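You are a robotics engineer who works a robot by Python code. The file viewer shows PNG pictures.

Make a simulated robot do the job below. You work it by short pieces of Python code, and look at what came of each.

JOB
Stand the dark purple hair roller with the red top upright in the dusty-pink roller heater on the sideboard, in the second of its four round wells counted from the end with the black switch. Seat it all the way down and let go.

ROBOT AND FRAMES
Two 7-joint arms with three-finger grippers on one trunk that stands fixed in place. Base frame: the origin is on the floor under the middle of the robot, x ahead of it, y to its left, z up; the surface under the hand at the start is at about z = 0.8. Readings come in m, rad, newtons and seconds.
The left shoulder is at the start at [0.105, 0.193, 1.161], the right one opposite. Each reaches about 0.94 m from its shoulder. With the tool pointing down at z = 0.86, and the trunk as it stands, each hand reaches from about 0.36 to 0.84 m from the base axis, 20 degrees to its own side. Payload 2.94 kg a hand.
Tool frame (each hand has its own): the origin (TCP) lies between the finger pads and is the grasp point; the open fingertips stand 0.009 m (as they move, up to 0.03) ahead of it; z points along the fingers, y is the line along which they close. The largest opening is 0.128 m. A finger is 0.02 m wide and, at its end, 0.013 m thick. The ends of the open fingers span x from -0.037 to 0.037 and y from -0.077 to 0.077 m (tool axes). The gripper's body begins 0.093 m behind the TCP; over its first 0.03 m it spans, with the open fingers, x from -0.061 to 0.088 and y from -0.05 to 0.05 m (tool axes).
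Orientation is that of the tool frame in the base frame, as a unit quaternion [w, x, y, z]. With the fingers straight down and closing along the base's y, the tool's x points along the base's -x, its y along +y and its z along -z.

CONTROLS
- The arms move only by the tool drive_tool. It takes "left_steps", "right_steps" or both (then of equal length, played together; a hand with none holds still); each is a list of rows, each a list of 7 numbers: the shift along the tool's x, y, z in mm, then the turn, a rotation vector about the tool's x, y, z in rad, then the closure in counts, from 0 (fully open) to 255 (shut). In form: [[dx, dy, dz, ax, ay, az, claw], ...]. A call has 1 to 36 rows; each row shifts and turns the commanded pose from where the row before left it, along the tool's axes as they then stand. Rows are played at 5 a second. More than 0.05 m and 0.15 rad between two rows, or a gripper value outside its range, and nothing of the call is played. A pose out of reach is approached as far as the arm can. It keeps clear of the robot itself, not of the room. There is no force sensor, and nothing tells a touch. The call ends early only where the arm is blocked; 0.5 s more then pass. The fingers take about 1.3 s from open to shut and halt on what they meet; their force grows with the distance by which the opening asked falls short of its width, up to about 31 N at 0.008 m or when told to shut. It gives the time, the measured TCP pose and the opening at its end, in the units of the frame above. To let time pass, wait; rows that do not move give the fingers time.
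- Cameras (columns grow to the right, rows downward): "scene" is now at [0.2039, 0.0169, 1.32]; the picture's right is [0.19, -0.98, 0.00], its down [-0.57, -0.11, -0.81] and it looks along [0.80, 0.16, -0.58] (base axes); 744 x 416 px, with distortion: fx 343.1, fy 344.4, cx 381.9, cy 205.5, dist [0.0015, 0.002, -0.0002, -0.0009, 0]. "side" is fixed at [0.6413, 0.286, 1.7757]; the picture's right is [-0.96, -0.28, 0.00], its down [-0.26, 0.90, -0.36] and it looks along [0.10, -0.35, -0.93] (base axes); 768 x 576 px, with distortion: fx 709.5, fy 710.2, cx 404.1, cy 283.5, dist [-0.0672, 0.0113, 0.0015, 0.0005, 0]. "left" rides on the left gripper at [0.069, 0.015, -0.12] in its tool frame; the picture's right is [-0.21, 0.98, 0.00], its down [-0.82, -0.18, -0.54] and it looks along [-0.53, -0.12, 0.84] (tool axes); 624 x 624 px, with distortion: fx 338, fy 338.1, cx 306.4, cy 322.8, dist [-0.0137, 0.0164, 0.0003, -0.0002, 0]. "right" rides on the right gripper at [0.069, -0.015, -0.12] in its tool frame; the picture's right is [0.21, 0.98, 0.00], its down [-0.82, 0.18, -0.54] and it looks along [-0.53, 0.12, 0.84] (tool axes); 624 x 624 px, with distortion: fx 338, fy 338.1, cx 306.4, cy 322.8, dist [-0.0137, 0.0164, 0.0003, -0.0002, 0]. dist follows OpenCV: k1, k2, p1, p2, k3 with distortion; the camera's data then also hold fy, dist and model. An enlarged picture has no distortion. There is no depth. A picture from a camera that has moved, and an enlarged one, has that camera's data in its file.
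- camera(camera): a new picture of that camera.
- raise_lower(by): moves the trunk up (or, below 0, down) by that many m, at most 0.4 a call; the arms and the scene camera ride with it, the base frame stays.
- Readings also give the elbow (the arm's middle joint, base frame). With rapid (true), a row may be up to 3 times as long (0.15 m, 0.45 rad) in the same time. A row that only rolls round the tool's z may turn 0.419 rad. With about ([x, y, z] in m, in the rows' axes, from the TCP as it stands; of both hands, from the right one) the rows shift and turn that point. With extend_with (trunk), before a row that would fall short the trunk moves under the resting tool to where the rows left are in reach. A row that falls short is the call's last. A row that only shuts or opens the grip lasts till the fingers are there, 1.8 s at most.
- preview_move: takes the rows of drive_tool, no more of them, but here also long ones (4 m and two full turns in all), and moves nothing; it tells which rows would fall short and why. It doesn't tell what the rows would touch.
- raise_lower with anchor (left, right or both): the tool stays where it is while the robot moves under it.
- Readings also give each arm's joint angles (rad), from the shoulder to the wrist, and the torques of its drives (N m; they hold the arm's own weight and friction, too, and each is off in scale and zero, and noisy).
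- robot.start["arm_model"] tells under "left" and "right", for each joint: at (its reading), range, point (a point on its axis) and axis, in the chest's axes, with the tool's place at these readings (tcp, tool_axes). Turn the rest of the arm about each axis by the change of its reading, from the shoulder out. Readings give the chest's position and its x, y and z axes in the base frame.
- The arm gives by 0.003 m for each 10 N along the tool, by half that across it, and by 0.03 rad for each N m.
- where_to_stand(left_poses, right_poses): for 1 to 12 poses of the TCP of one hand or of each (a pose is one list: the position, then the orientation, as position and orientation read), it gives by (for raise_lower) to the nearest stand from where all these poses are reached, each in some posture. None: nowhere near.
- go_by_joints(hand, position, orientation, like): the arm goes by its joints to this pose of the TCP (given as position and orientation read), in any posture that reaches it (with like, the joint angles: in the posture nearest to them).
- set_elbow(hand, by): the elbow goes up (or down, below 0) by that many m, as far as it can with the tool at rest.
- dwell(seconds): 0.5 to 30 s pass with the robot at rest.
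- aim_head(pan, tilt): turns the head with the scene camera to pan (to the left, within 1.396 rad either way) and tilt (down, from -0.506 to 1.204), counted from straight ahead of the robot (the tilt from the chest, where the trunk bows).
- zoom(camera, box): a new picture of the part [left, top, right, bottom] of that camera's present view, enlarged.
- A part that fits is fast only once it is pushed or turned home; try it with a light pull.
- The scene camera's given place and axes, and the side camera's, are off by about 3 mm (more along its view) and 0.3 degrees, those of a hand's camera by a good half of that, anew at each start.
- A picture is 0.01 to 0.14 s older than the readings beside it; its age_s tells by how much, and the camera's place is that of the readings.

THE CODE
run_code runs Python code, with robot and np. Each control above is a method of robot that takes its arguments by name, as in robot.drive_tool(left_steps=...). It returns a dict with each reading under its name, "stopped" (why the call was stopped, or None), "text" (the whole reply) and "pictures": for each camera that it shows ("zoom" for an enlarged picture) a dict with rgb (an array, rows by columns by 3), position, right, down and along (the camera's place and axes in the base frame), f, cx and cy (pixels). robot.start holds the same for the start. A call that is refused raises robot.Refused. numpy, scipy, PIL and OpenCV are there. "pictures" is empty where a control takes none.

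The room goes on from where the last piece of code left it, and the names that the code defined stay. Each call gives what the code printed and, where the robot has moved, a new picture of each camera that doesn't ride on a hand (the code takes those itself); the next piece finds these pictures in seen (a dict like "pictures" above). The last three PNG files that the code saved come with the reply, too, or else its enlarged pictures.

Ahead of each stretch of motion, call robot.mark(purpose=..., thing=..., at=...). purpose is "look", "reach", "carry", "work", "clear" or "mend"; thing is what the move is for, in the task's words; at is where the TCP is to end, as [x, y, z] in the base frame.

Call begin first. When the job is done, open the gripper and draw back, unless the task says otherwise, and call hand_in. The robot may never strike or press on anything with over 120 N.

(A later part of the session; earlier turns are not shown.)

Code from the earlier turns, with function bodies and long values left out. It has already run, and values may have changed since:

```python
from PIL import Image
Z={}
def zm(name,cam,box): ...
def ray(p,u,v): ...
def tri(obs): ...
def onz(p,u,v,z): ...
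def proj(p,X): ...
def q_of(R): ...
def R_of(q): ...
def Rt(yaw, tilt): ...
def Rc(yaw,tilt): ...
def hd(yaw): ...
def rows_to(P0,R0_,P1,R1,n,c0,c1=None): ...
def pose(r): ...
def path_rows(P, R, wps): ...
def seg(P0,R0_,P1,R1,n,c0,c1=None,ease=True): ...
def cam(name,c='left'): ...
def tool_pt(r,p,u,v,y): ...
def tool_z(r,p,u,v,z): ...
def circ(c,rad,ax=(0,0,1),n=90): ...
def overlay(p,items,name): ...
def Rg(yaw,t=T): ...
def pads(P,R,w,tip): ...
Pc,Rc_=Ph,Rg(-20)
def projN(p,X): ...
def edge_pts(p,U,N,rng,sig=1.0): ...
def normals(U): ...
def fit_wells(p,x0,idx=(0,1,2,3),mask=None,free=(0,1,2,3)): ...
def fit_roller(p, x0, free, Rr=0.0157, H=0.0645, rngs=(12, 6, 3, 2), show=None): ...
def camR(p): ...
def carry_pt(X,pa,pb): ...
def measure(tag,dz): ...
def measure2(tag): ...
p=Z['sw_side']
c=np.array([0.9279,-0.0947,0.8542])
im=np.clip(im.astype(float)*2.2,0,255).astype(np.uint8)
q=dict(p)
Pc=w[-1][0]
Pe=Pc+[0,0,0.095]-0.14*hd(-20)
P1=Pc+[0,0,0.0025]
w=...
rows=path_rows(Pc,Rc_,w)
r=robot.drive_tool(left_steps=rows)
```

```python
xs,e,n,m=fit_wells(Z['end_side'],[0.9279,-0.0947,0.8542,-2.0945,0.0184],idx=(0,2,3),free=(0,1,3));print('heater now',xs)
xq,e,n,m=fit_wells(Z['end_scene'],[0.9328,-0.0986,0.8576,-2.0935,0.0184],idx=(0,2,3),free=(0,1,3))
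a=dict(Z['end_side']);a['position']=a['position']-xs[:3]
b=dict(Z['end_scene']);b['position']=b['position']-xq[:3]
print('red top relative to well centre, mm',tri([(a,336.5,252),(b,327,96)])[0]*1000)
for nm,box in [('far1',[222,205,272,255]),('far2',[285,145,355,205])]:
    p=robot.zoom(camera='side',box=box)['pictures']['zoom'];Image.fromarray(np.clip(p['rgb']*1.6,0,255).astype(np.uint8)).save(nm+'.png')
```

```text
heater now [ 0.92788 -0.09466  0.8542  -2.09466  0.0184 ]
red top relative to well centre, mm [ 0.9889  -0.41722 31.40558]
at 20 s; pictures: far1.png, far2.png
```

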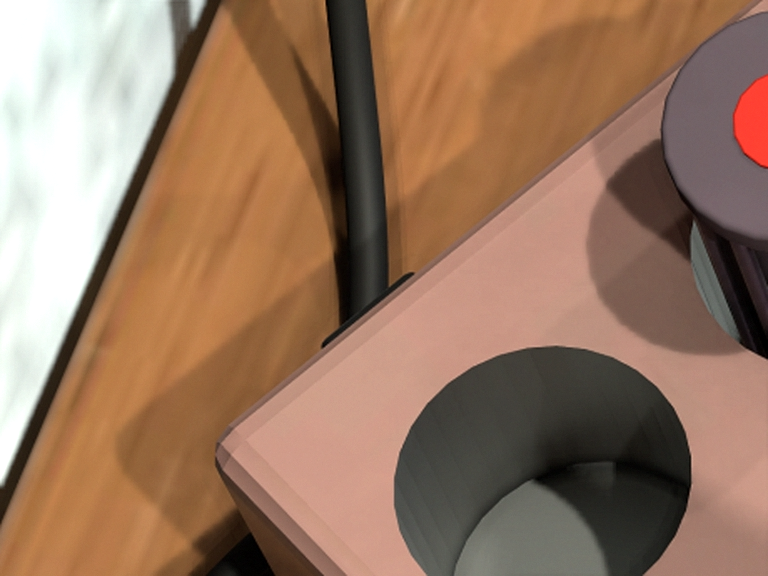

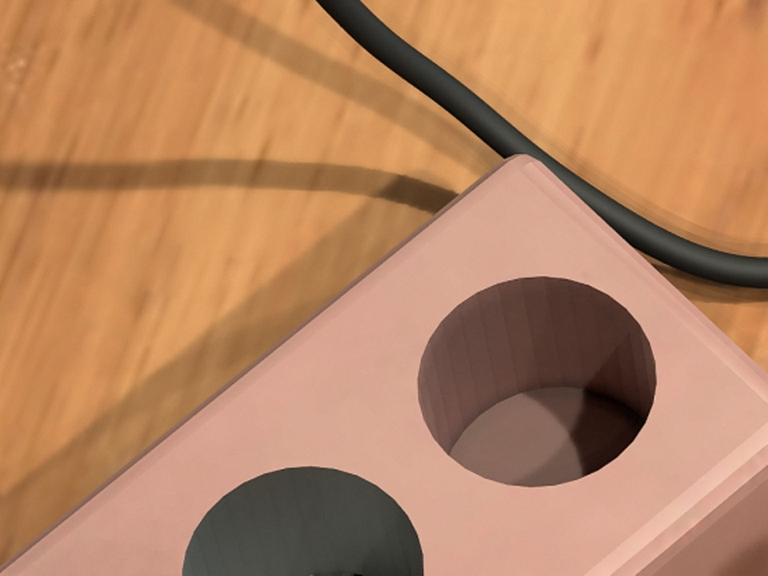

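Request:
hand_in()

```text
Handed in.
```

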